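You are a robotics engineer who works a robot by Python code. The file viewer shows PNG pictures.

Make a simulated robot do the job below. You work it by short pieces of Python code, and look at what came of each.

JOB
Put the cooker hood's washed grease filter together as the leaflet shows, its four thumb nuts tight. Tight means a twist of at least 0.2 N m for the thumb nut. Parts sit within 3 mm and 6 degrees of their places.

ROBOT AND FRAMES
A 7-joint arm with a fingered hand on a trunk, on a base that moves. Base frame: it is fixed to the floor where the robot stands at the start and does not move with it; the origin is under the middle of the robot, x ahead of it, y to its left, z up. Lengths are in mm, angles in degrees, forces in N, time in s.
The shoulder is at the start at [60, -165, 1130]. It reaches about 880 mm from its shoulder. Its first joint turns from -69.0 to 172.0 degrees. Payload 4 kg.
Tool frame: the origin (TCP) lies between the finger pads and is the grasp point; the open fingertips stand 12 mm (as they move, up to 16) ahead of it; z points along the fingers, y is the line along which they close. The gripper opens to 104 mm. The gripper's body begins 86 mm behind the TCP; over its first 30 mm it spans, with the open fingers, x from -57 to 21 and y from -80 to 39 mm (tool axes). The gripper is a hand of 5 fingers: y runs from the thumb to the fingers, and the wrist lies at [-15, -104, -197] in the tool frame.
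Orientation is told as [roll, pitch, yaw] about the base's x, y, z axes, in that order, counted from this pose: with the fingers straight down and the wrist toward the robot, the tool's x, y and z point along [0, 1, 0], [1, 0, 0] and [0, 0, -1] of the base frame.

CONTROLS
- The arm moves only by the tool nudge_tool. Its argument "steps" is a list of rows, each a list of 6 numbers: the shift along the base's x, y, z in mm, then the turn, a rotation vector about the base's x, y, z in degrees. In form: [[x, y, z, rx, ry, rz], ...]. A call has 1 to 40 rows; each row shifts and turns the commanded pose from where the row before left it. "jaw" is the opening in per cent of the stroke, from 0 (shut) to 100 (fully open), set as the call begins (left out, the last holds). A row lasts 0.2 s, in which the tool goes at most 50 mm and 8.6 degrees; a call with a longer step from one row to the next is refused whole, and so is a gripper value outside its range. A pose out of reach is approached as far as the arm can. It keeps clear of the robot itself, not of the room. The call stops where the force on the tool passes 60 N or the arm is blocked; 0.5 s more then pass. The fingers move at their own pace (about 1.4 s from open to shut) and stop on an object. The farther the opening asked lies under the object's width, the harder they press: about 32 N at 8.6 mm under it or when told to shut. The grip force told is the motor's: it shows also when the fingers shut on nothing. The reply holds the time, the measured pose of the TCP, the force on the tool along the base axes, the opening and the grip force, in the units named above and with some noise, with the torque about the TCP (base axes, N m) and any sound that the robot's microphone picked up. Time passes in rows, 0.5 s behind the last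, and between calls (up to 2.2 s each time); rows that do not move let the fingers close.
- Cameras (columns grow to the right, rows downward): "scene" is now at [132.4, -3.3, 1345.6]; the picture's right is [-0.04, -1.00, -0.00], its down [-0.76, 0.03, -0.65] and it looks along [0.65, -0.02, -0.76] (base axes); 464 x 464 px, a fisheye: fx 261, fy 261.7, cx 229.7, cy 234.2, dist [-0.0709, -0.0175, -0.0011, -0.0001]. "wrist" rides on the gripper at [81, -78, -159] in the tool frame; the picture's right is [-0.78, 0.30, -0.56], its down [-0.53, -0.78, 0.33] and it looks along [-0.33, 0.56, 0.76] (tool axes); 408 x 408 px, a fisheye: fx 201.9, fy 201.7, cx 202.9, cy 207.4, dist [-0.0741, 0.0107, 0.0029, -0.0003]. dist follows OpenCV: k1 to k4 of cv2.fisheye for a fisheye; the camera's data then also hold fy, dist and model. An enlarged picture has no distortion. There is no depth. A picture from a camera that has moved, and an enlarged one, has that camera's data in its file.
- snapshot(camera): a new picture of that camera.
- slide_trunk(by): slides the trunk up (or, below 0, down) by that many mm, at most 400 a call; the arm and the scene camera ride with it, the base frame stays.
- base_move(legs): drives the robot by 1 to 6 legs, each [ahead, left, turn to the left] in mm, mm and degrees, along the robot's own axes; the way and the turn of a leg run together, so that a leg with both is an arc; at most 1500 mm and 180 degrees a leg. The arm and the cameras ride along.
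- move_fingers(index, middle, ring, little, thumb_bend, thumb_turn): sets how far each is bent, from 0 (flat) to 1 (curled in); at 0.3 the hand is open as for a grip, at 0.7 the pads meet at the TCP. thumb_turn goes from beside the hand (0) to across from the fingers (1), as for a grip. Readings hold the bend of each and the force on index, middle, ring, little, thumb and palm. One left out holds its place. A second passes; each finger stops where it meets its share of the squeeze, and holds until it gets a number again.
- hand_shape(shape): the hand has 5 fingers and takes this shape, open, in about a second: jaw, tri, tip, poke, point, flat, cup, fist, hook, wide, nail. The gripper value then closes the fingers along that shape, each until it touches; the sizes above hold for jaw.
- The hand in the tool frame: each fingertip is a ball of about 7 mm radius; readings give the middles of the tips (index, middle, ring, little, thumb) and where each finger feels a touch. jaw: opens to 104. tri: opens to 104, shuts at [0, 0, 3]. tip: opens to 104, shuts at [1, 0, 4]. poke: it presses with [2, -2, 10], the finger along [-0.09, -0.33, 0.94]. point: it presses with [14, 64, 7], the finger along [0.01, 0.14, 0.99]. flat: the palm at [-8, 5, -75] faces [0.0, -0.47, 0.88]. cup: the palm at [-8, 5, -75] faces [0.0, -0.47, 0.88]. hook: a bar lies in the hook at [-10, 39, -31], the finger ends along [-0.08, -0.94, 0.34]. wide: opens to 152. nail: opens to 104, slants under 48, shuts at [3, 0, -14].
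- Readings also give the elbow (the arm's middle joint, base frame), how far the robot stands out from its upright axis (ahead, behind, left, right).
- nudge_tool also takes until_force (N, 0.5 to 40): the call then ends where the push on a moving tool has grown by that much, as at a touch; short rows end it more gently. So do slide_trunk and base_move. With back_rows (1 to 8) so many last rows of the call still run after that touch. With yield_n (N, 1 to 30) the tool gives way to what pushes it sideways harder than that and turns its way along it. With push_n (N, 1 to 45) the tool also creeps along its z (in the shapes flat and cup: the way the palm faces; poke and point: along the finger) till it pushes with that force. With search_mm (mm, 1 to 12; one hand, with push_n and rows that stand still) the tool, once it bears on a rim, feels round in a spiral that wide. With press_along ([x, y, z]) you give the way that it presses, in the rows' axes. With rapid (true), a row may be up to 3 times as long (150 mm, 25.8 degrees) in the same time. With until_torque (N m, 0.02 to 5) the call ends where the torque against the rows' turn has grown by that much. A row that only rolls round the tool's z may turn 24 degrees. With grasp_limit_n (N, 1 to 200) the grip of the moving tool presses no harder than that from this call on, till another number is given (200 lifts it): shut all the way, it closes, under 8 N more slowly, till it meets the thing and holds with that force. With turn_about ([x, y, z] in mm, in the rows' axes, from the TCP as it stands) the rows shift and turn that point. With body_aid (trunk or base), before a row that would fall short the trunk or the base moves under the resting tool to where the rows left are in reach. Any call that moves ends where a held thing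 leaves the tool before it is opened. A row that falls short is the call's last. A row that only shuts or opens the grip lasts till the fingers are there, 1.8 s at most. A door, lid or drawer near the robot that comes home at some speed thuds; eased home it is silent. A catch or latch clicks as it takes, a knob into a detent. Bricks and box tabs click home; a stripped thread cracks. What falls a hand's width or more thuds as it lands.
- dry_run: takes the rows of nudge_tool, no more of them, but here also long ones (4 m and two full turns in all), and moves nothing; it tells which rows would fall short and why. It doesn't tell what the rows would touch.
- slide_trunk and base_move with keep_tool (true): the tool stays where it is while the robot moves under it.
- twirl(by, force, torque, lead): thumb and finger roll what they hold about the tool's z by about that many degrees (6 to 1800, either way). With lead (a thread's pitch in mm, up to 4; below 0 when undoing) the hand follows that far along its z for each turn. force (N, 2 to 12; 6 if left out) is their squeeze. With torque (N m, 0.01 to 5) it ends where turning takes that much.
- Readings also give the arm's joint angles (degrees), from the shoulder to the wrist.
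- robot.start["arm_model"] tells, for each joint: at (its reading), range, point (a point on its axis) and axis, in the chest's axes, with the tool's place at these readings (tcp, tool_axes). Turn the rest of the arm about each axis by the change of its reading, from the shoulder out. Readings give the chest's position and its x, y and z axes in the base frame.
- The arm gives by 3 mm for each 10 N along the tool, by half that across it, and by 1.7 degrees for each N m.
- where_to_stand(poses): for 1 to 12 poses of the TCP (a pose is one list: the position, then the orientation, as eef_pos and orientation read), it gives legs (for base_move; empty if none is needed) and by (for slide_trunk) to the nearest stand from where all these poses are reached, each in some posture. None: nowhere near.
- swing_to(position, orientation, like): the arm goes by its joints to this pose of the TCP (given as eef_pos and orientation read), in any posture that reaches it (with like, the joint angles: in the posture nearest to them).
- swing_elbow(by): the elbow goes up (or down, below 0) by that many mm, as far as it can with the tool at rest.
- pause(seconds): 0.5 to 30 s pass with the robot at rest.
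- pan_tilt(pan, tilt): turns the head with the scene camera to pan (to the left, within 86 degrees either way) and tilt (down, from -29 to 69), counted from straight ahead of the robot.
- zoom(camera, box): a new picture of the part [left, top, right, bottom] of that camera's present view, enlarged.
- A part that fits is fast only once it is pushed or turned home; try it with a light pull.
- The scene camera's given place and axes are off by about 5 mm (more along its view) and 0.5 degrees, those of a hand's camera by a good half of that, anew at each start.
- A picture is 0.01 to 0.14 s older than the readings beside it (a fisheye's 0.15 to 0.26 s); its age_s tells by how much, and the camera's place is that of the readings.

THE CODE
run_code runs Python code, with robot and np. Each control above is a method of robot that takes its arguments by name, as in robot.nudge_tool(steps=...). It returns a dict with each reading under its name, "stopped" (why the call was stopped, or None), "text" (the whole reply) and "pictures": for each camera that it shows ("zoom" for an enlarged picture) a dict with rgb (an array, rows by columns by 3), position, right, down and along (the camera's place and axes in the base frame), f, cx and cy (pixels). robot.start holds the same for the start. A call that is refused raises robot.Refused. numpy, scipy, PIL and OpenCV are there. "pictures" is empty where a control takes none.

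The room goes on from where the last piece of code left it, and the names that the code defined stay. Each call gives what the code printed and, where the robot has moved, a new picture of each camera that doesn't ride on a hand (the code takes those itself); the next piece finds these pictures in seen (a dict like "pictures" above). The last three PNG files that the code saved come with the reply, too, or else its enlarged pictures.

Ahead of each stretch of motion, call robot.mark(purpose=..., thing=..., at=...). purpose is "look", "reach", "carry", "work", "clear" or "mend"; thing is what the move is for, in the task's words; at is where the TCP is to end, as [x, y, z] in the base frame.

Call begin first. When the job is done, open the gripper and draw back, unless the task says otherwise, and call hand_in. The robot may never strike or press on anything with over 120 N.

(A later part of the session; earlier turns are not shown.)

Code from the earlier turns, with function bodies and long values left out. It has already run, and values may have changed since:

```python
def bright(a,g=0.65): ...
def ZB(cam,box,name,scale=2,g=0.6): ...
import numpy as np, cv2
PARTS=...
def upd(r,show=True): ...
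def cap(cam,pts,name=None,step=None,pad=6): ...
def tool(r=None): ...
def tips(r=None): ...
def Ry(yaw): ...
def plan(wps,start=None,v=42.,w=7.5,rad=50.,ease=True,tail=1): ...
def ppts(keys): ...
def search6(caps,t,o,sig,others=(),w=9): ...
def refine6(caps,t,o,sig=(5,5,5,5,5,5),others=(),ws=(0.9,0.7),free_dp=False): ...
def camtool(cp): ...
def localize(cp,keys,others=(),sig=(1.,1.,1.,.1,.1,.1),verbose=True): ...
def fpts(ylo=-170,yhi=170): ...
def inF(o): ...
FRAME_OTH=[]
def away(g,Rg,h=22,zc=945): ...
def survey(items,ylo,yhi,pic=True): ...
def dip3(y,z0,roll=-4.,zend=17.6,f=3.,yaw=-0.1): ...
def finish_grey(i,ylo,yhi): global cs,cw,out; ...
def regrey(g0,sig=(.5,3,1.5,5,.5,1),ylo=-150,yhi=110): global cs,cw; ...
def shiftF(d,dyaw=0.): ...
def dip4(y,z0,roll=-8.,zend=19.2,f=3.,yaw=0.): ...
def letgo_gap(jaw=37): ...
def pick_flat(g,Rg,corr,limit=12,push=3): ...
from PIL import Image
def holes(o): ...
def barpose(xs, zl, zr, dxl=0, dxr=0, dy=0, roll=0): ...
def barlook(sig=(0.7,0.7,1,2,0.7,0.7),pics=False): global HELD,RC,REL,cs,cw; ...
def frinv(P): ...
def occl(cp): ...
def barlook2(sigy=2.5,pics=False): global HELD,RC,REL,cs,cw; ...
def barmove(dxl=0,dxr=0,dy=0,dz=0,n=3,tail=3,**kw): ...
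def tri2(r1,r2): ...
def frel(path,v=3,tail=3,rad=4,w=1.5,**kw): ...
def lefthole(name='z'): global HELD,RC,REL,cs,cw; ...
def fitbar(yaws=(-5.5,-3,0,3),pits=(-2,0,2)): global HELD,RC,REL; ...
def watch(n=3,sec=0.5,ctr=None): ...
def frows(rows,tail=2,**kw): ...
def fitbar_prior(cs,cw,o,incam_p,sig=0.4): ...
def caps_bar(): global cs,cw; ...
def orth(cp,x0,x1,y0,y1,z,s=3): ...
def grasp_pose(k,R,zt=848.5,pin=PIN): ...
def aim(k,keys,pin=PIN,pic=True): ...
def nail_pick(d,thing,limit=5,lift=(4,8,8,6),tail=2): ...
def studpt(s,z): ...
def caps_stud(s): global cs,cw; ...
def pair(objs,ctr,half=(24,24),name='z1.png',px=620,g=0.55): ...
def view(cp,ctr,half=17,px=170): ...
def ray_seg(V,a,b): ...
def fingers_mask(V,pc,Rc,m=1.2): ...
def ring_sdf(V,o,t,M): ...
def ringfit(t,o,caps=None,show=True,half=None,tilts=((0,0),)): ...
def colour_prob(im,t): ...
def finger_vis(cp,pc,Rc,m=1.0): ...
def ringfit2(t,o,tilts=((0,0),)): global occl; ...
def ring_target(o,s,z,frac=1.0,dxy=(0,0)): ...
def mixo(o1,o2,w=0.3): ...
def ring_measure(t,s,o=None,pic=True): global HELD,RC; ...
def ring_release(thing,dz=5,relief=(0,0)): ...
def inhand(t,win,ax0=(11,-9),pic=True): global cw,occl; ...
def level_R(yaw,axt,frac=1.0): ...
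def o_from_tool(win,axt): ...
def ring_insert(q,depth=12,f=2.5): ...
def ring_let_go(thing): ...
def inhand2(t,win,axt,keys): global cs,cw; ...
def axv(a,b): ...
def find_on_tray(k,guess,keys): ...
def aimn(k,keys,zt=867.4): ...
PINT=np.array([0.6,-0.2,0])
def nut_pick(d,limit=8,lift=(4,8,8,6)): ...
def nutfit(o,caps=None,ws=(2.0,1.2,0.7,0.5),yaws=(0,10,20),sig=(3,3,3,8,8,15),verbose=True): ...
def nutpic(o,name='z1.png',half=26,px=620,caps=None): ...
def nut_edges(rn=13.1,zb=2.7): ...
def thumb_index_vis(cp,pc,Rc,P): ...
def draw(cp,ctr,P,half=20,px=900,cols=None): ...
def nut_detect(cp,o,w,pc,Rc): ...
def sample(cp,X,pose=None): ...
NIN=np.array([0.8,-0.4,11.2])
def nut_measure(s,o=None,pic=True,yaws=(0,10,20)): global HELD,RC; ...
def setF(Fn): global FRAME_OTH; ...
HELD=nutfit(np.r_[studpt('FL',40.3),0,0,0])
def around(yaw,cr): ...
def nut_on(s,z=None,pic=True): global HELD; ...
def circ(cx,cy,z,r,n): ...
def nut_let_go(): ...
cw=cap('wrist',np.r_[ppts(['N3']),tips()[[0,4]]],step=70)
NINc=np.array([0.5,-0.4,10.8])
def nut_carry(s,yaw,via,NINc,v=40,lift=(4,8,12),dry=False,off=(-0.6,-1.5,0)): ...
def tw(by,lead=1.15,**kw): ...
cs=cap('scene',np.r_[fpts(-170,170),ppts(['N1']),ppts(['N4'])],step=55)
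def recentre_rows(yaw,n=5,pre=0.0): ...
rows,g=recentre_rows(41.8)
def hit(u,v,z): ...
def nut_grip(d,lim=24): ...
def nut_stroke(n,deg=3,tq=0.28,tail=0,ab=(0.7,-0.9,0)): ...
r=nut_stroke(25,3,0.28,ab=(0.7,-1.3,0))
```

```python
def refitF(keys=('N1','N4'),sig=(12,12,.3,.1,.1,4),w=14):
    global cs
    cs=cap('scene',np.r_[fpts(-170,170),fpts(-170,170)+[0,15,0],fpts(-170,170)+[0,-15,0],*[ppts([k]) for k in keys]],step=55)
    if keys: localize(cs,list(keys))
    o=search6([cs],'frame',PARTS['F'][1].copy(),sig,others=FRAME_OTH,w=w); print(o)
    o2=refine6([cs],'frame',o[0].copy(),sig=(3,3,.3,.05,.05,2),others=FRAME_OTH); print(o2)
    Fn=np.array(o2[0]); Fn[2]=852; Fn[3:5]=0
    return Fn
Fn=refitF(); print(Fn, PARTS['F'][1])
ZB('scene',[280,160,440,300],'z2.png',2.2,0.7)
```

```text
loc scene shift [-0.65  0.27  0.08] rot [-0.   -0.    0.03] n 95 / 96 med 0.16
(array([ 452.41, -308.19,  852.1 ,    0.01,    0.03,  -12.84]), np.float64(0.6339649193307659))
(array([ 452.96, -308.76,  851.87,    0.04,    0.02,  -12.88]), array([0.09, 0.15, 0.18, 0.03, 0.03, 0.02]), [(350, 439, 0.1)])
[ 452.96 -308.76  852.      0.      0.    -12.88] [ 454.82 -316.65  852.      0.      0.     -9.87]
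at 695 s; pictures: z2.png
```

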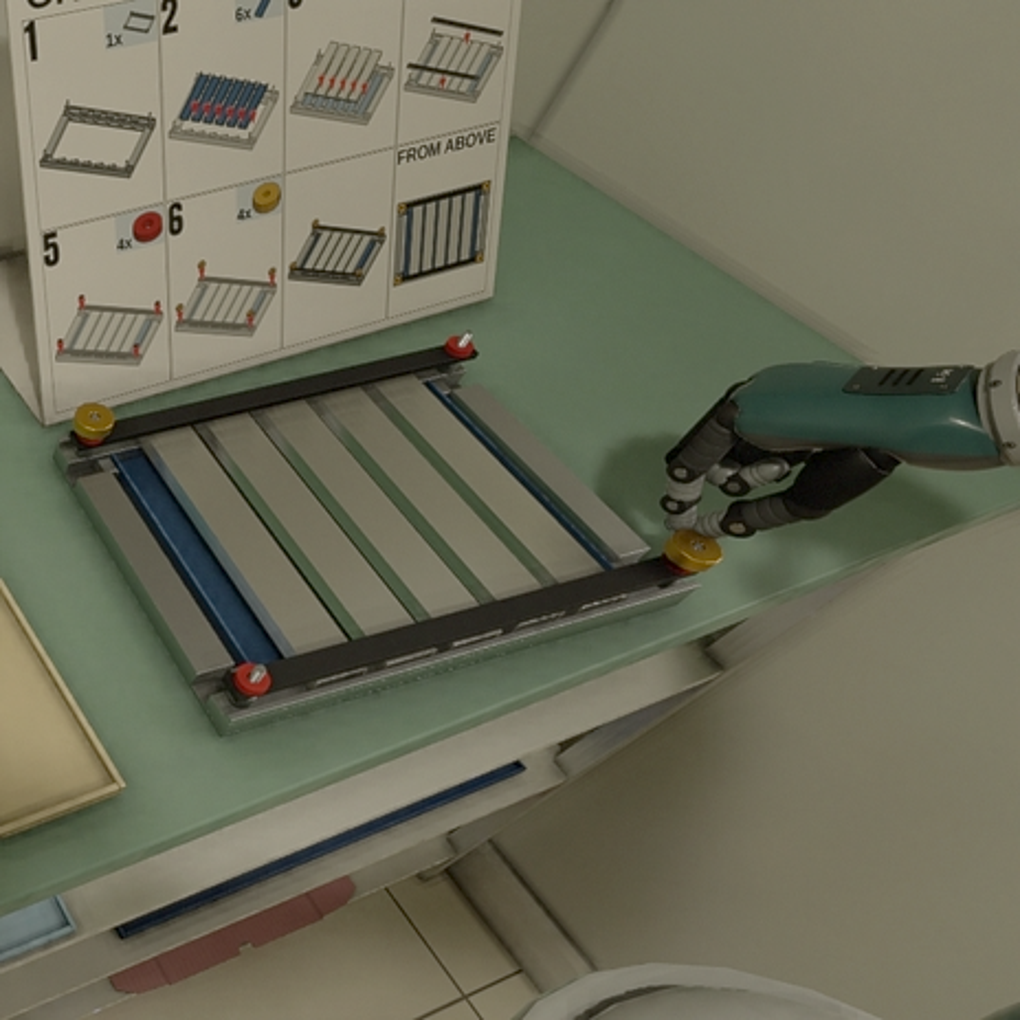

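```python
setF(Fn)
d=nut_on('NR',40.0)
print(inF(HELD))
for s in('FL','NR'):
    for z0 in(39.5,40.5):
        o=nutfit(np.r_[studpt(s,z0),0,0,0],caps=[cs],sig=(.15,.15,3,.5,.5,15))
for z0 in(39.5,40.5): o=nutfit(np.r_[studpt('NR',z0),0,0,0],caps=[cw],sig=(.15,.15,3,.5,.5,15))
```

```text
loc wrist shift [0.9  2.24 1.03] rot [-0.06  0.03  0.19] n 122 / 135 med 0.11
loc scene shift [-0.09  0.66 -0.09] rot [-0.04  0.06 -0.01] n 352 / 393 med 0.11
nut score 0.67 [(61, 62), (62, 66)] 0.08 | frame [-102.27 -149.43   39.96] axis [ 0.6 -1. ] | tool [17.27 -6.27 12.22] axis [-0.6  0.1] turn 20.2
hand to go [-7.74 15.69 -1.08]
[-102.27 -149.43   39.96    1.      0.51    3.1 ]
nut score 0.72 [(63, 68)] 0.08 | frame [102.32 149.69  39.5 ] axis [-1.8  1. ] | tool [220.02 294.09  14.18] axis [ 2.1 -1.3] turn 22.2
nut score 0.73 [(70, 74)] 0.09 | frame [102.29 149.68  39.59] axis [-1.9  1.1] | tool [220.02 294.06  14.09] axis [ 2.2 -1.4] turn 18.6
nut score 0.78 [(56, 61)] 0.06 | frame [-101.57 -149.57   40.  ] axis [ 0.1 -0.2] | tool [16.88 -5.67 12.17] axis [0.2 0. ] turn 19.4
nut score 0.78 [(58, 61)] 0.06 | frame [-101.59 -149.58   40.  ] axis [ 0.2 -0.2] | tool [16.88 -5.69 12.18] axis [0.2 0. ] turn 19.1
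nut score 0.87 [(67, 69)] 0.04 | frame [-103.66 -149.49   42.  ] axis [1.9 0.6] | tool [17.74 -7.59 10.18] axis [0.3 2. ] turn 18.8
nut score 0.86 [(68, 69)] 0.05 | frame [-103.68 -149.5    42.07] axis [1.8 0.6] | tool [17.74 -7.61 10.11] axis [0.4 1.9] turn 18.8
at 695 s; pictures: z1.png
```

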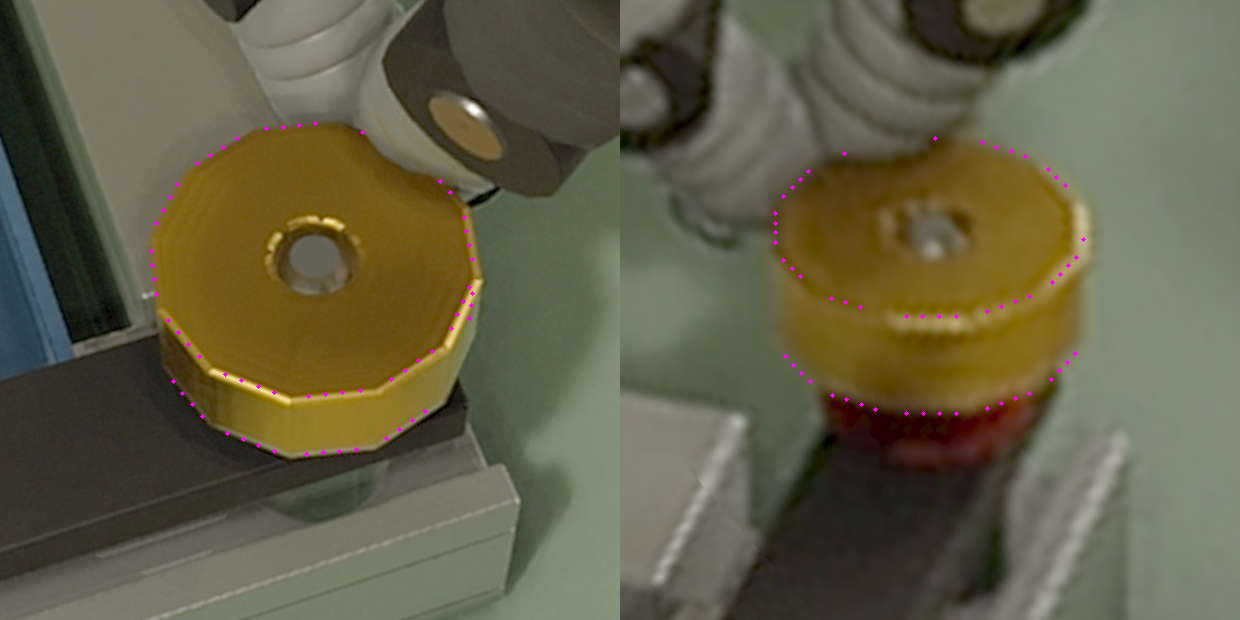

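```python
p,R=tool(); dd=np.array([-7.7,15.7,24.])
robot.mark(purpose='mend',thing='thumb nut',at=np.round(p+dd,1).tolist())
r=upd(robot.nudge_tool(steps=[[0.3,-0.6,6,0,0,0],[0,0,9,0,0,0],[-4,8,7,0,0,0],[-4,8.3,2,0,0,0]]))
r=upd(robot.hand_shape(shape='tri')); print(r['fingertips'],r['bend'])
d=nut_on('NR',40.0)
```

```text
t 695.9 stop: None | pos [321.3, -434.5, 925.3] [0.3, -0.1, 8.9] F [0.4, 0.0, 1.0] T [0.04, 0.0, -0.03] gap 0.0 23.9 ff [0.0, 0.0, 0.0, 0.0, 0.0, 0.0] q [ 78. 115. -93.  75. 133. -61. -70.]
    {"joints allow a turn about the tool's z of": [50.0, -80.0]}
t 696.8 stop: None | pos [320.8, -434.6, 925.5] [0.4, -0.1, 8.9] F [-0.2, 0.3, 0.2] T [0.02, -0.01, 0.01] gap 96.7 0.0 ff [0.0, 0.1, 0.1, 0.1, 0.0, 0.1] q [ 78. 115. -93.  75. 133. -61. -70.]
[[6.8, 50.8, 4.9], [-8.7, 54.7, 3.3], [-25.6, -6.9, -59.6], [-35.7, -7.8, -64.3], [-1.5, -55.0, 2.8]] [0.35, 0.33, 0.97, 0.98, 0.33, 0.98]
loc wrist shift [2.53 1.05 1.31] rot [ 0.   -0.06 -0.01] n 109 / 123 med 0.08
loc scene shift [ 0.6   0.02 -0.43] rot [-0.08  0.05 -0.06] n 349 / 393 med 0.11
nut score 0.71 [(67, 67), (65, 68)] 0.07 | frame [-102.46 -149.61   40.34] axis [-0.4  1.6] | tool [-0.06 -2.32 35.94] axis [2.  0.1] turn 19.2
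hand to go [ -1.3   -0.71 -24.94]
at 698 s; pictures: scene, z1.png
```

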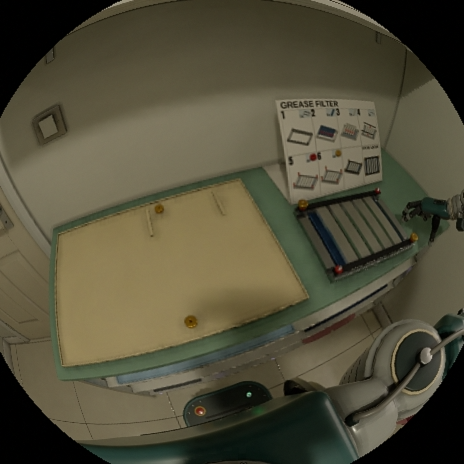

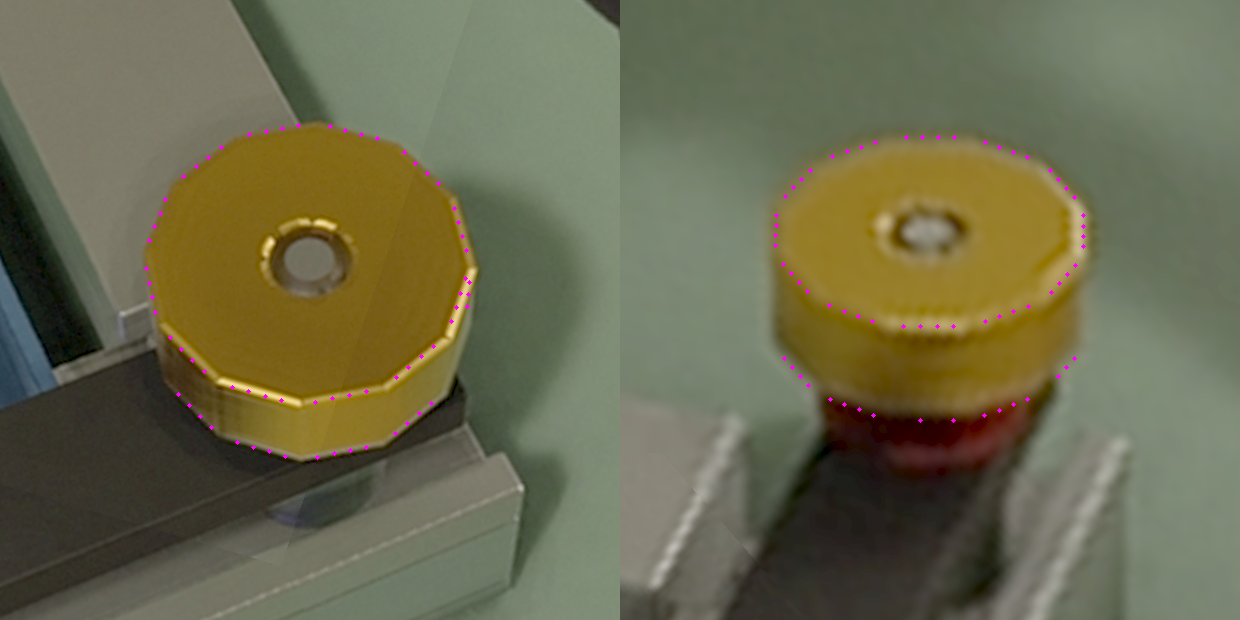

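```python
TC=np.array([-0.9,-0.5,10.8])
pc,Rc=camtool(cw); d=HELD[:3]-Rc@TC-pc; print(d)
robot.mark(purpose='reach',thing='thumb nut',at=np.round(tool()[0]+d,1).tolist())
rows=[[d[0]*.5,d[1]*.5,d[2]*.2,0,0,0],[d[0]*.5,d[1]*.5,d[2]*.3,0,0,0],[0,0,d[2]*.27,0,0,0],[0,0,d[2]*.16,0,0,0],[0,0,d[2]*.07,0,0,0]]+[[0]*6]*3
r=upd(robot.nudge_tool(steps=rows,jaw=36)); print(r['fingertips'],r.get('touch'))
d=nut_on('NR',40.0)
```

```text
[ -2.02   0.7  -25.12]
t 700.4 stop: None | pos [319.3, -434.3, 901.9] [0.4, -0.1, 8.9] F [0.0, 0.5, 0.1] T [-0.03, 0.0, 0.03] gap 37.1 0.1 ff [0.0, 0.0, 0.1, 0.0, 0.0, 0.0] q [ 80. 114. -98.  74. 135. -59. -72.]
    {'mean force': [0.04, 0.07, -0.21], "joints allow a turn about the tool's z of": [50.0, -110.0]}
[[7.6, 24.6, 4.1], [-8.9, 26.5, 3.9], [-25.6, -6.6, -55.1], [-36.1, -7.2, -62.0], [-0.6, -27.2, 2.6]] None
loc wrist shift [1.48 1.61 1.84] rot [-0.02 -0.04  0.  ] n 84 / 99 med 0.09
loc scene shift [ 0.49  0.26 -0.29] rot [-0.07  0.06 -0.08] n 348 / 390 med 0.1
nut score 0.77 [(69, 70), (64, 68)] 0.06 | frame [-102.72 -149.4    40.52] axis [ 0.7 -0.2] | tool [-0.28 -0.67 10.19] axis [0.  0.5] turn 18.9
hand to go [-0.26  0.58  0.61]
at 700 s; pictures: scene, z1.png
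```

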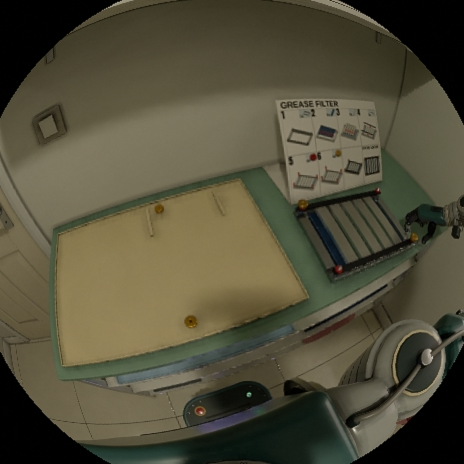

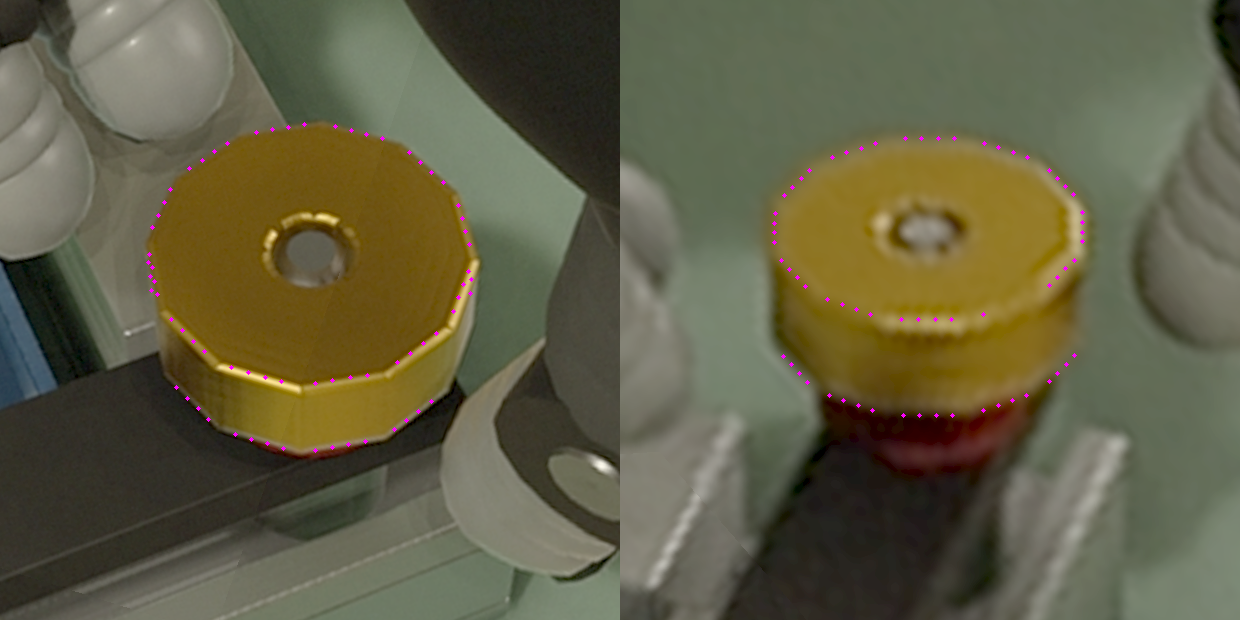

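```python
r=nut_grip(np.zeros(3),lim=30); print(r['fingertips'][1])
if min(r['finger forces'][0],r['finger forces'][1],r['finger forces'][4])>4 and r['finger_gap']>15:
    r=nut_stroke(5,3,0.3,tail=2,ab=(-0.3,-0.7,0)); print(r['fingertips'][1])
```

```text
t 702.3 stop: None | pos [320.6, -433.3, 901.8] [0.4, -0.1, 8.8] F [-0.2, -0.7, 0.1] T [0.0, 0.01, -0.03] gap 15.1 21.0 ff [10.2, 11.4, 0.0, 0.0, 20.4, 0.0] q [ 80. 114. -98.  74. 135. -58. -72.]
    {'mean force': [-0.04, 0.17, 0.11], 'touch': [[7.0, 8.8, 3.9], [-5.9, 8.8, 2.9], None, None, [0.4, -15.0, 3.4]], "joints allow a turn about the tool's z of": [50.0, -110.0]}
[9.7, 12.0, 4.0] [0.4, -20.2, 2.4] [[7.0, 8.8, 3.9], [-5.9, 8.8, 2.9], None, None, [0.4, -15.0, 3.4]]
[-9.2, 13.4, 2.9]
t 704.2 stop: None | pos [318.7, -432.5, 901.9] [0.3, -0.1, -5.8] F [-2.5, 4.7, -0.2] T [0.04, -0.03, 0.21] gap 11.1 30.3 ff [29.8, 18.8, 0.0, 0.0, 28.5, 0.0] q [ 75. 118. -96.  82. 132. -46. -56.]
    {'mean force': [-2.85, 2.68, -0.08], 'touch': [[5.8, 8.1, 4.8], [-10.1, 9.2, 4.2], None, None, [-2.5, -14.4, 1.9]], "joints allow a turn about the tool's z of": [30.0, -120.0]}
[9.4, 11.4, 4.2] [-3.6, -17.5, 2.0] [[5.8, 8.1, 4.8], [-10.1, 9.2, 4.2], None, None, [-2.5, -14.4, 1.9]]
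[-11.5, 12.1, 3.5]
at 704 s; pictures: scene
```

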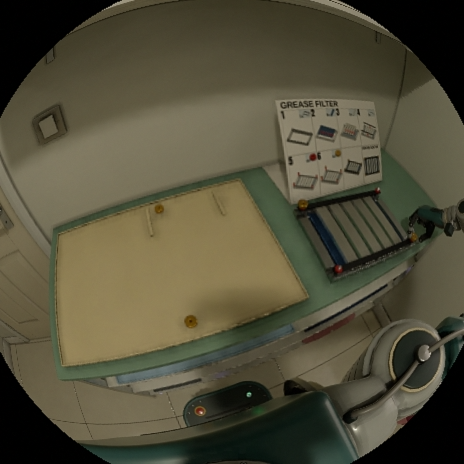

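```python
d=nut_on('NR',40.0); print(inF(HELD))
Fn=refitF(w=6); print(Fn,PARTS['F'][1])
```

```text
loc wrist shift [1.5  1.5  1.34] rot [-0.05 -0.03  0.15] n 125 / 135 med 0.14
loc scene shift [ 0.35 -0.66 -0.7 ] rot [-0.06  0.03 -0.03] n 341 / 387 med 0.1
nut score 0.68 [(41, 43), (38, 44)] 0.07 | frame [-102.14 -150.42   39.23] axis [1.2 2.8] | tool [-1.92 -0.17 11.  ] axis [2.9 1.5] turn 13.8
hand to go [ 0.23 -1.05 -0.2 ]
[-102.14 -150.42   39.23   -1.9     2.35   26.64]
loc scene shift [ 0.07 -0.22 -0.21] rot [0.   0.03 0.01] n 96 / 96 med 0.15
(array([ 453.17, -309.05,  852.32,   -0.03,   -0.13,  -12.94]), np.float64(0.7035863781006173))
(array([ 453.14, -308.7 ,  852.58,   -0.04,   -0.11,  -12.93]), array([0.09, 0.15, 0.18, 0.03, 0.04, 0.02]), [(335, 391, 0.08)])
[ 453.14 -308.7   852.      0.      0.    -12.93] [ 452.96 -308.76  852.      0.      0.    -12.88]
at 704 s; pictures: z1.png
```

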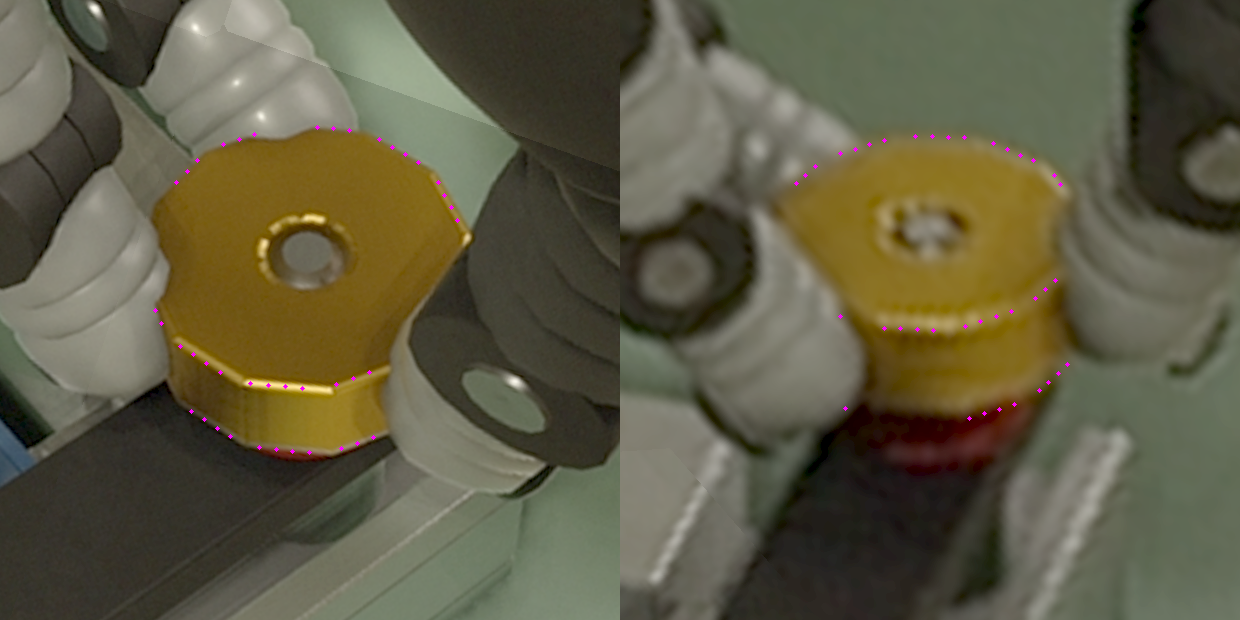

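```python
R=tool()[1]
r=upd(robot.nudge_tool(steps=[[-0.1,0.1,-0.01,0,0,-2.5]]*6+[[0]*6]*2,turn_about=(R@np.array([-2.2,-0.9,0])).tolist(),until_torque=0.13)); print(r['fingertips'],r.get('touch'))
d=nut_on('NR',40.0); print(inF(HELD))
```

```text
t 707.0 stop: None | pos [321.3, -431.4, 902.2] [0.6, -0.4, -20.7] F [-2.1, 4.4, -0.2] T [0.03, -0.08, 0.33] gap 10.8 30.0 ff [32.5, 19.8, 0.1, 0.0, 31.9, 0.0] q [ 66. 120. -94.  90. 126. -33. -36.]
    {'mean force': [-1.8, 3.95, 0.97], 'touch': [[5.5, 7.7, 4.2], [-10.3, 8.8, 4.8], None, None, [-2.9, -13.8, 2.0]], "joints allow a turn about the tool's z of": [20.0, -140.0]}
[[7.2, 10.5, 3.3], [-11.5, 12.1, 3.5], [-25.2, -4.9, -65.8], [-36.8, -6.5, -70.0], [-3.6, -19.0, 2.3]] [[5.5, 7.7, 4.2], [-10.3, 8.8, 4.8], None, None, [-2.9, -13.8, 2.0]]
loc wrist shift [0.71 0.53 0.31] rot [-0.02  0.01  0.12] n 129 / 147 med 0.14
loc scene shift [ 0.33 -0.07 -0.36] rot [-0.07  0.03 -0.06] n 350 / 393 med 0.1
nut score 0.66 [(41, 43), (43, 43)] 0.1 | frame [-102.83 -149.2    40.23] axis [0.1 1.1] | tool [-2.82 -1.51  9.36] axis [1.6 0.2] turn 28.0
hand to go [-1.64 -1.45  1.41]
[-102.83 -149.2    40.23   -1.04    0.28   10.92]
at 707 s; pictures: scene, z1.png
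```

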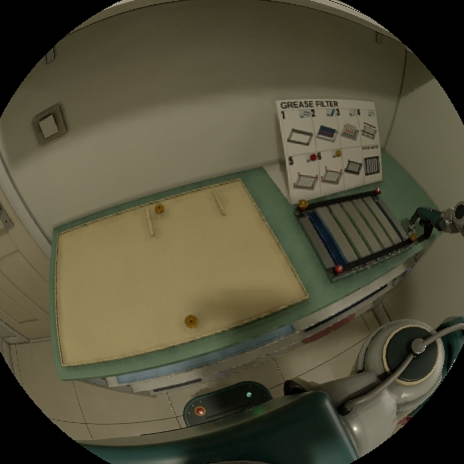

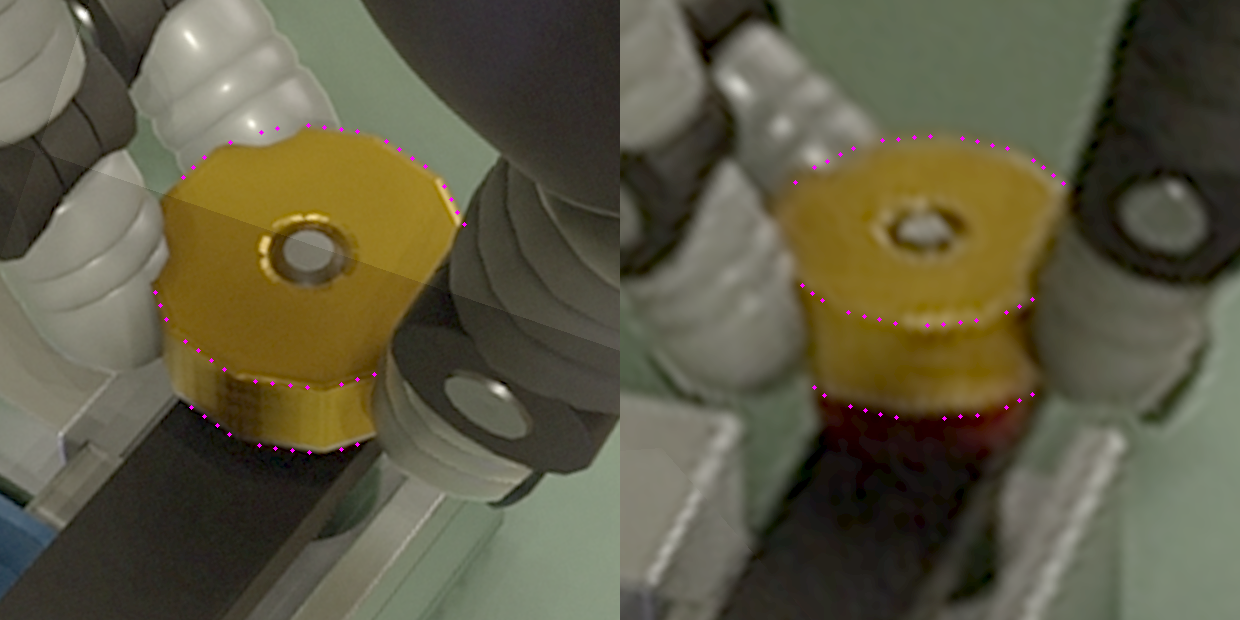

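```python
robot.mark(purpose='clear',thing='thumb nut',at=np.round(tool()[0]+[0,0,36],1).tolist())
r=upd(robot.nudge_tool(steps=[[0]*6],jaw=37))
r=upd(robot.nudge_tool(steps=[[0,0,7,0,0,0],[0,0,14,0,0,1],[2,2,15,0,0,3]]))
r=upd(robot.hand_shape(shape='tip'))
d=nut_on('NR',40.0); print(inF(HELD))
Rg=Ry(22); g=grasp_pose('N4',Rg,zt=867.4,pin=PINT)+[0.5,-2.4,0]; hov=g+[0,0,18]; print(g)
wps=[(np.r_[400,-370,955],None),(np.r_[590,-130,955],None),(np.r_[hov[:2],940]+[-12,-10,0],Rg),(hov,Rg)]
rows=plan(wps,v=44,rad=45,tail=3); print(len(rows)); print(robot.dry_run(steps=rows)['text'])
```

```text
t 709.4 stop: None | pos [322.6, -430.5, 902.1] [0.6, -0.4, -20.1] F [0.3, -0.7, 0.5] T [-0.02, 0.02, -0.01] gap 39.7 0.1 ff [0.0, 0.0, 0.0, 0.0, 0.0, 0.0] q [ 67. 121. -94.  90. 126. -33. -37.]
    {'mean force': [-0.3, -0.33, -0.37], "joints allow a turn about the tool's z of": [20.0, -140.0]}
t 710.5 stop: None | pos [323.0, -430.2, 938.7] [0.3, 0.1, -17.1] F [-1.4, -0.3, -1.1] T [-0.04, 0.03, 0.0] gap 39.7 0.1 ff [0.0, 0.0, 0.0, 0.0, 0.0, 0.0] q [ 66. 122. -88.  89. 126. -40. -38.]
    {"joints allow a turn about the tool's z of": [30.0, -100.0]}
t 711.4 stop: None | pos [323.1, -430.1, 938.7] [0.4, 0.2, -17.0] F [0.4, 0.9, -0.2] T [0.0, -0.02, -0.01] gap 95.9 0.0 ff [0.0, 0.0, 0.0, 0.1, 0.1, 0.0] q [ 66. 122. -88.  89. 126. -40. -38.]
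loc wrist shift [1.34 1.62 0.52] rot [-0.    0.    0.06] n 152 / 174 med 0.1
loc scene shift [ 0.48  0.02 -0.54] rot [-0.06  0.05 -0.06] n 348 / 393 med 0.1
nut score 0.76 [(70, 70), (72, 74)] 0.07 | frame [-102.25 -149.79   40.01] axis [-0.7  1.4] | tool [-4.54 -2.58 45.91] axis [ 1.8 -0.9] turn 29.1
hand to go [ -3.05  -2.58 -35.13]
[-102.25 -149.79   40.01   -1.5    -0.39   11.96]
[793.38 144.74 867.4 ]
23
every row is in reach
fingertips at the last pose, as now bent (base frame): [[844.0, 164.0, 881.0], [792.0, 134.0, 928.0], [796.0, 118.0, 940.0], [798.0, 107.0, 946.0], [738.0, 122.0, 882.0]]
at 711 s; pictures: scene, z1.png
```

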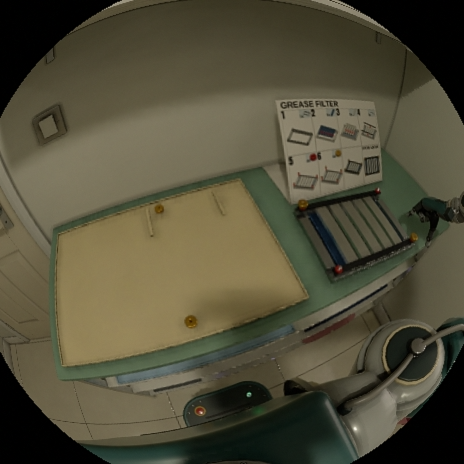

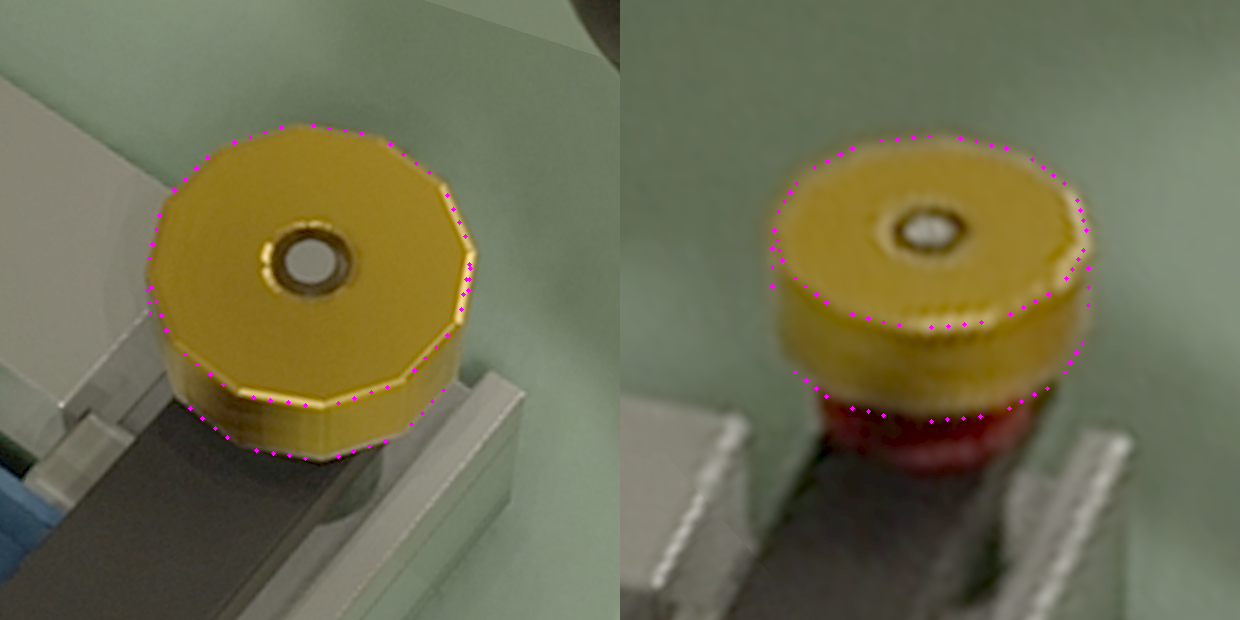

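```python
p=robot.zoom(camera='scene',box=[130,180,200,250])['pictures']['zoom']
im=bright(p['rgb'],0.7).copy(); 
def pj(X):
    v=np.array(X,float)-np.array(p['position']); z=v@np.array(p['along']); return (p['cx']+p['f']*(v@np.array(p['right']))/z, p['cy']+p['f']*(v@np.array(p['down']))/z)
im=cv2.resize(im,None,fx=2,fy=2,interpolation=cv2.INTER_CUBIC)
for x in range(790,890,10):
    for y in(100,200):
        u,v=pj([x,y,852]); cv2.circle(im,(int(2*u),int(2*v)),2,(255,0,0),-1); cv2.putText(im,str(x),(int(2*u)+4,int(2*v)+4),0,0.35,(255,0,0),1)
for sgn in(1,-1):
    c=g+Rg@np.array([0,26.5*sgn,3.5])
    for a in np.radians(np.arange(0,360,20)):
        u,v=pj(np.r_[c[:2]+7*np.array([np.cos(a),np.sin(a)]),860]); cv2.circle(im,(int(2*u),int(2*v)),1,(255,0,255),-1)
Image.fromarray(im).save('z1.png')
```

```text
at 711 s; pictures: z1.png
```

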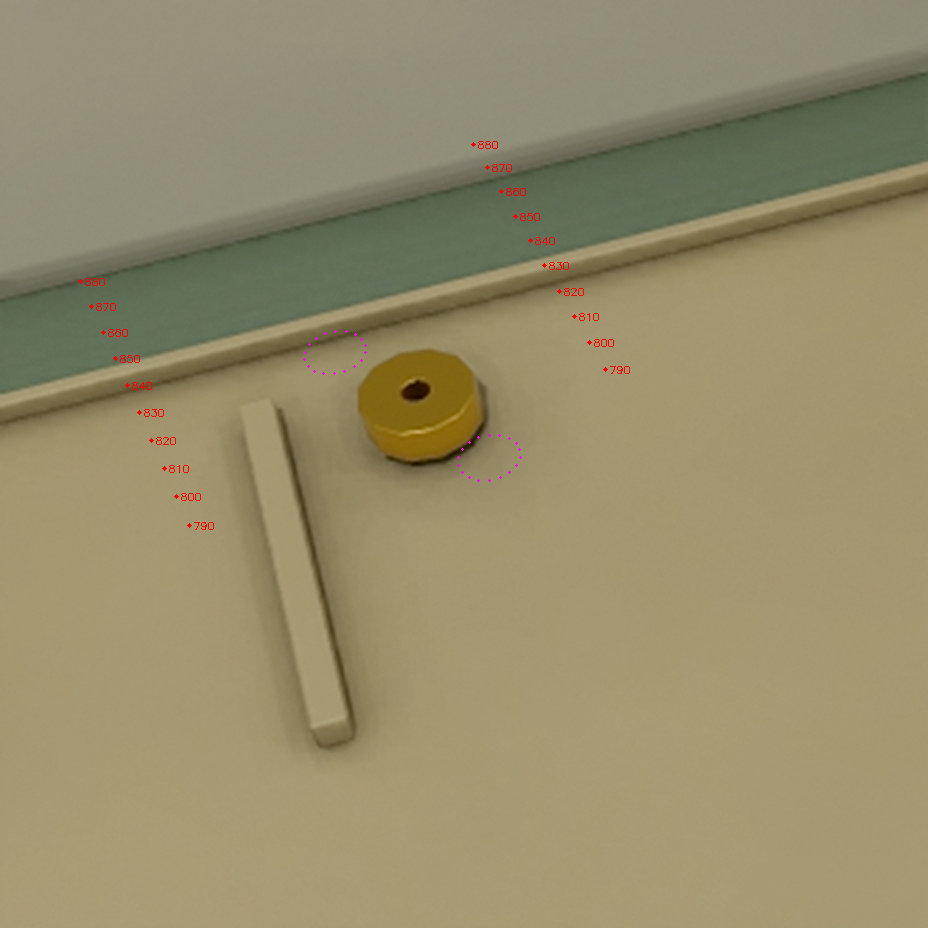

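```python
Rg=Ry(28); g=grasp_pose('N4',Rg,zt=867.4,pin=PINT)+[0.5,-2.4,0]; hov=g+[0,0,18]
wps=[(np.r_[400,-370,955],None),(np.r_[590,-130,955],None),(np.r_[hov[:2],935]+[-14,-12,0],Rg),(hov,Rg)]
rows=plan(wps,v=44,rad=45,tail=3); t=robot.dry_run(steps=rows)['text']; print(t)
if t.startswith('every row'):
    robot.mark(purpose='reach',thing='thumb nut',at=np.round(g,1).tolist())
    r=upd(robot.nudge_tool(steps=rows,jaw=35)); print(r['fingertips'])
    d,cw=aimn('N4',['N4'])
```

```text
every row is in reach
fingertips at the last pose, as now bent (base frame): [[841.0, 169.0, 881.0], [793.0, 134.0, 928.0], [798.0, 118.0, 940.0], [801.0, 108.0, 946.0], [740.0, 116.0, 882.0]]
t 717.0 stop: None | pos [793.6, 143.3, 885.7] [-0.1, 0.0, 27.9] F [0.2, -0.1, 0.1] T [-0.03, -0.02, 0.03] gap 36.7 0.0 ff [0.1, 0.0, 0.0, 0.0, 0.0, 0.0] q [ 63.  29. -61.  82.  58. -64.  11.]
    {'mean force': [0.09, -0.03, -0.08], "joints allow a turn about the tool's z of": [140.0, -80.0]}
[[0.6, 24.8, 4.0], [-8.4, -4.3, -46.9], [-25.2, -8.0, -56.3], [-36.2, -8.3, -61.8], [0.3, -26.8, 3.2]]
loc wrist shift [-0.94  2.36 -0.17] rot [ 0.02 -0.01  0.  ] n 48 / 48 med 0.13
tool by camera [793.59 145.75 884.05] reading [793.6 143.3 885.7] part in tool [ 2.26 -0.11 27.63] tips mid [ 0.45 -1.    3.6 ] to go [ -0.68   1.47 -16.65]
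at 717 s; pictures: scene, z1.png
```

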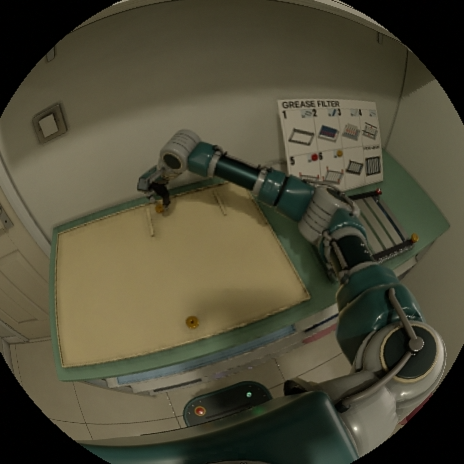

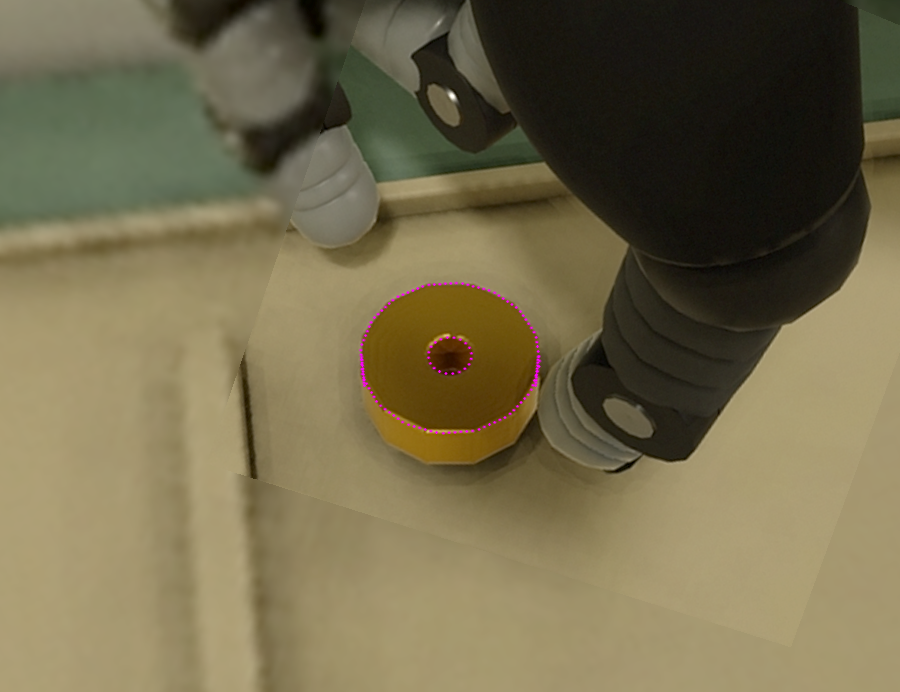

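```python
robot.mark(purpose='reach',thing='thumb nut',at=np.round(tool()[0]+d,1).tolist())
ok=nut_pick(d,lift=None); print(ok)
cw=cap('wrist',np.r_[ppts(['N4']),tips()[[0,4]]],step=70); pc,Rc=camtool(cw)
o=nutfit(np.r_[pc+Rc@NIN,0,0,0],caps=[cw],sig=(3,3,1,1,1,15)); nutpic(o,caps=[cw])
print(studpt('FR',57))
for yaw in(-5,-15):
    nut_carry('FR',yaw,[(755,105,948),(600,-160,950),(520,-380,950)],NINc,dry=True) 
```

```text
t 718.6 stop: None | pos [792.2, 145.8, 867.7] [-0.1, 0.0, 27.9] F [-0.1, 0.0, -0.3] T [0.01, 0.0, 0.0] gap 36.7 0.0 ff [0.1, 0.0, 0.1, 0.0, 0.0, 0.0] q [ 62.  29. -62.  82.  56. -62.  11.]
    {"joints allow a turn about the tool's z of": [140.0, -80.0]}
t 720.5 stop: None | pos [792.2, 145.9, 867.7] [-0.1, 0.0, 27.9] F [-0.1, -0.4, -0.7] T [0.01, -0.03, 0.01] gap 23.5 8.4 ff [7.2, 0.0, 0.0, 0.0, 7.2, 0.0] q [ 62.  29. -62.  82.  56. -62.  11.]
    {'mean force': [0.18, -0.17, 0.05], 'touch': [[0.5, 10.4, 4.5], None, None, None, [0.9, -13.5, 1.7]], "joints allow a turn about the tool's z of": [140.0, -80.0]}
[-0.4, 16.3, 4.6] [0.2, -18.5, 1.9] [[0.5, 10.4, 4.5], None, None, None, [0.9, -13.5, 1.7]]
True
nut score 0.84 [(48, 48)] 0.04 | frame [229.11 518.09   6.33] axis [1.4 0.1] | tool [-0.26 -0.72 10.68] axis [-1.  1.] turn 24.8
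[ 519.34 -477.55  909.  ]
[[  0.    0.    4.    0.    0.    0. ]
 [  0.    0.    8.    0.    0.    0. ]
 [  0.    0.   12.    0.    0.    0. ]
 [ -2.5  -2.7  19.3   0.    0.    0. ]
 [-20.4 -22.5  24.9   0.    0.   -1.6]
 [-22.6 -30.4  11.5   0.    0.   -1.9]
 [-20.3 -34.2   1.    0.    0.   -1.9]
 [-20.1 -34.4   0.3   0.    0.   -1.9]
 [-20.1 -34.4   0.3   0.    0.   -1.9]
 [-20.1 -34.4   0.3   0.    0.   -1.9]
 [-20.1 -34.4   0.3   0.    0.   -1.9]
 [-20.1 -34.4   0.3   0.    0.   -1.9]
 [-19.7 -34.7   0.2   0.    0.   -1.9]
 [-16.  -36.5   0.1   0.    0.   -1.9]
 [-13.6 -37.4   0.    0.    0.   -1.9]
 [-13.6 -37.4   0.    0.    0.   -1.9]
 [-13.6 -37.4   0.    0.    0.   -1.9]
 [-13.6 -37.4   0.    0.    0.   -1.9]
 [-12.1 -37.9   0.    0.    0.   -1.9]
 [ -3.9 -39.6   0.    0.    0.   -1.9]
 [ -0.4 -39.8  -0.1   0.    0.   -1.9]
 [ -0.2 -24.  -11.3   0.    0.   -0.9]
 [ -0.   -1.4 -11.8   0.    0.    0. ]
 [  0.    0.   -5.    0.    0.    0. ]
 [  0.    0.   -2.    0.    0.    0. ]
 [  0.    0.    0.    0.    0.    0. ]
 [  0.    0.    0.    0.    0.    0. ]
 [  0.    0.    0.    0.    0.    0. ]]
every row is in reach
fingertips at the last pose, as now bent (base frame): [[535.0, -482.0, 916.0], [515.0, -488.0, 975.0], [510.0, -504.0, 983.0], [509.0, -516.0, 989.0], [500.0, -479.0, 918.0]]
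[[  0.    0.    4.    0.    0.    0. ]
 [  0.    0.    8.    0.    0.    0. ]
 [  0.    0.   12.    0.    0.    0. ]
 [ -2.5  -2.7  19.3   0.    0.    0. ]
 [-20.4 -22.5  24.9   0.    0.   -2.2]
 [-22.6 -30.4  11.5   0.    0.   -2.5]
 [-20.3 -34.2   1.    0.    0.   -2.5]
 [-20.1 -34.4   0.3   0.    0.   -2.5]
 [-20.1 -34.4   0.3   0.    0.   -2.5]
 [-20.1 -34.4   0.3   0.    0.   -2.5]
 [-20.1 -34.4   0.3   0.    0.   -2.5]
 [-20.1 -34.4   0.3   0.    0.   -2.5]
 [-19.7 -34.7   0.2   0.    0.   -2.5]
 [-16.  -36.5   0.1   0.    0.   -2.5]
 [-13.6 -37.4   0.    0.    0.   -2.5]
 [-13.6 -37.4   0.    0.    0.   -2.5]
 [-13.6 -37.4   0.    0.    0.   -2.5]
 [-13.6 -37.4   0.    0.    0.   -2.5]
 [-12.1 -37.9   0.    0.    0.   -2.5]
 [ -3.9 -39.6   0.    0.    0.   -2.5]
 [ -0.4 -39.8  -0.1   0.    0.   -2.5]
 [ -0.2 -24.  -11.3   0.    0.   -1.2]
 [ -0.   -1.4 -11.8   0.    0.    0. ]
 [  0.    0.   -5.    0.    0.    0. ]
 [  0.    0.   -2.    0.    0.    0. ]
 [  0.    0.    0.    0.    0.    0. ]
 [  0.    0.    0.    0.    0.    0. ]
 [  0.    0.    0.    0.    0.    0. ]]
every row is in reach
fingertips at the last pose, as now bent (base frame): [[534.0, -485.0, 916.0], [514.0, -488.0, 975.0], [506.0, -502.0, 983.0], [503.0, -514.0, 989.0], [501.0, -476.0, 918.0]]
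at 721 s; pictures: scene, z1.png
```

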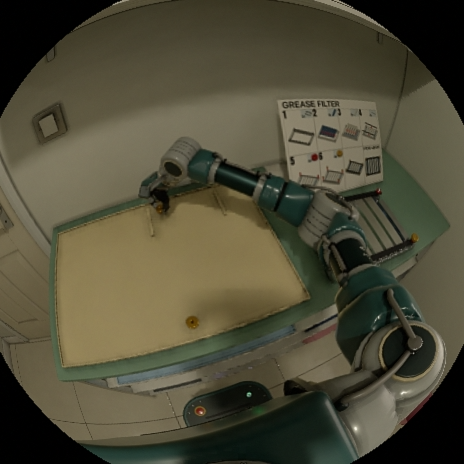

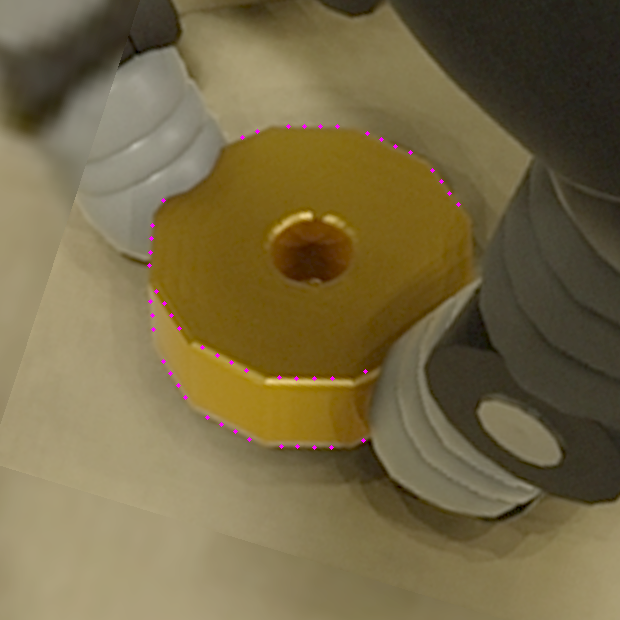

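```python
NINc=np.array([0.0,-0.4,11.3])
r=nut_carry('FR',-12,[(755,105,948),(590,-160,950),(520,-400,950)],NINc,off=(0,-1.2,0))
q=nut_measure('FR')
```

```text
t 726.3 stop: None | pos [519.1, -480.3, 918.5] [0.1, 0.0, -11.9] F [-0.1, 0.6, -0.5] T [0.01, 0.0, 0.02] gap 23.5 8.2 ff [7.0, 0.0, 0.0, 0.0, 7.0, 0.0] q [ 46.  87. -52.  57. 111. -52. -34.]
    {'mean force': [-0.27, -0.2, -0.31], 'touch': [[-0.3, 11.1, 3.8], None, None, None, [1.3, -14.8, 2.4]], "joints allow a turn about the tool's z of": [140.0, -30.0]}
[-0.4, 16.3, 4.6] [1.3, -19.6, 2.3] [[-0.3, 11.1, 3.8], None, None, None, [1.3, -14.8, 2.4]]
loc wrist shift [1.7  1.78 0.46] rot [ 0.01 -0.05  0.1 ] n 128 / 138 med 0.08
loc scene shift [ 0.41 -0.1  -1.04] rot [-0.07  0.06 -0.09] n 340 / 393 med 0.1
nut score 0.74 [(47, 48), (43, 46)] 0.06 | frame [ 103.59 -150.72   55.96] axis [ 1.1 -0.8] | tool [-1.07 -0.05 11.9 ] axis [-0.6  1.1] turn 14.7
off stud (dx,dy) and z [ 1.24 -0.98 55.96]
at 726 s; pictures: scene, z1.png
```

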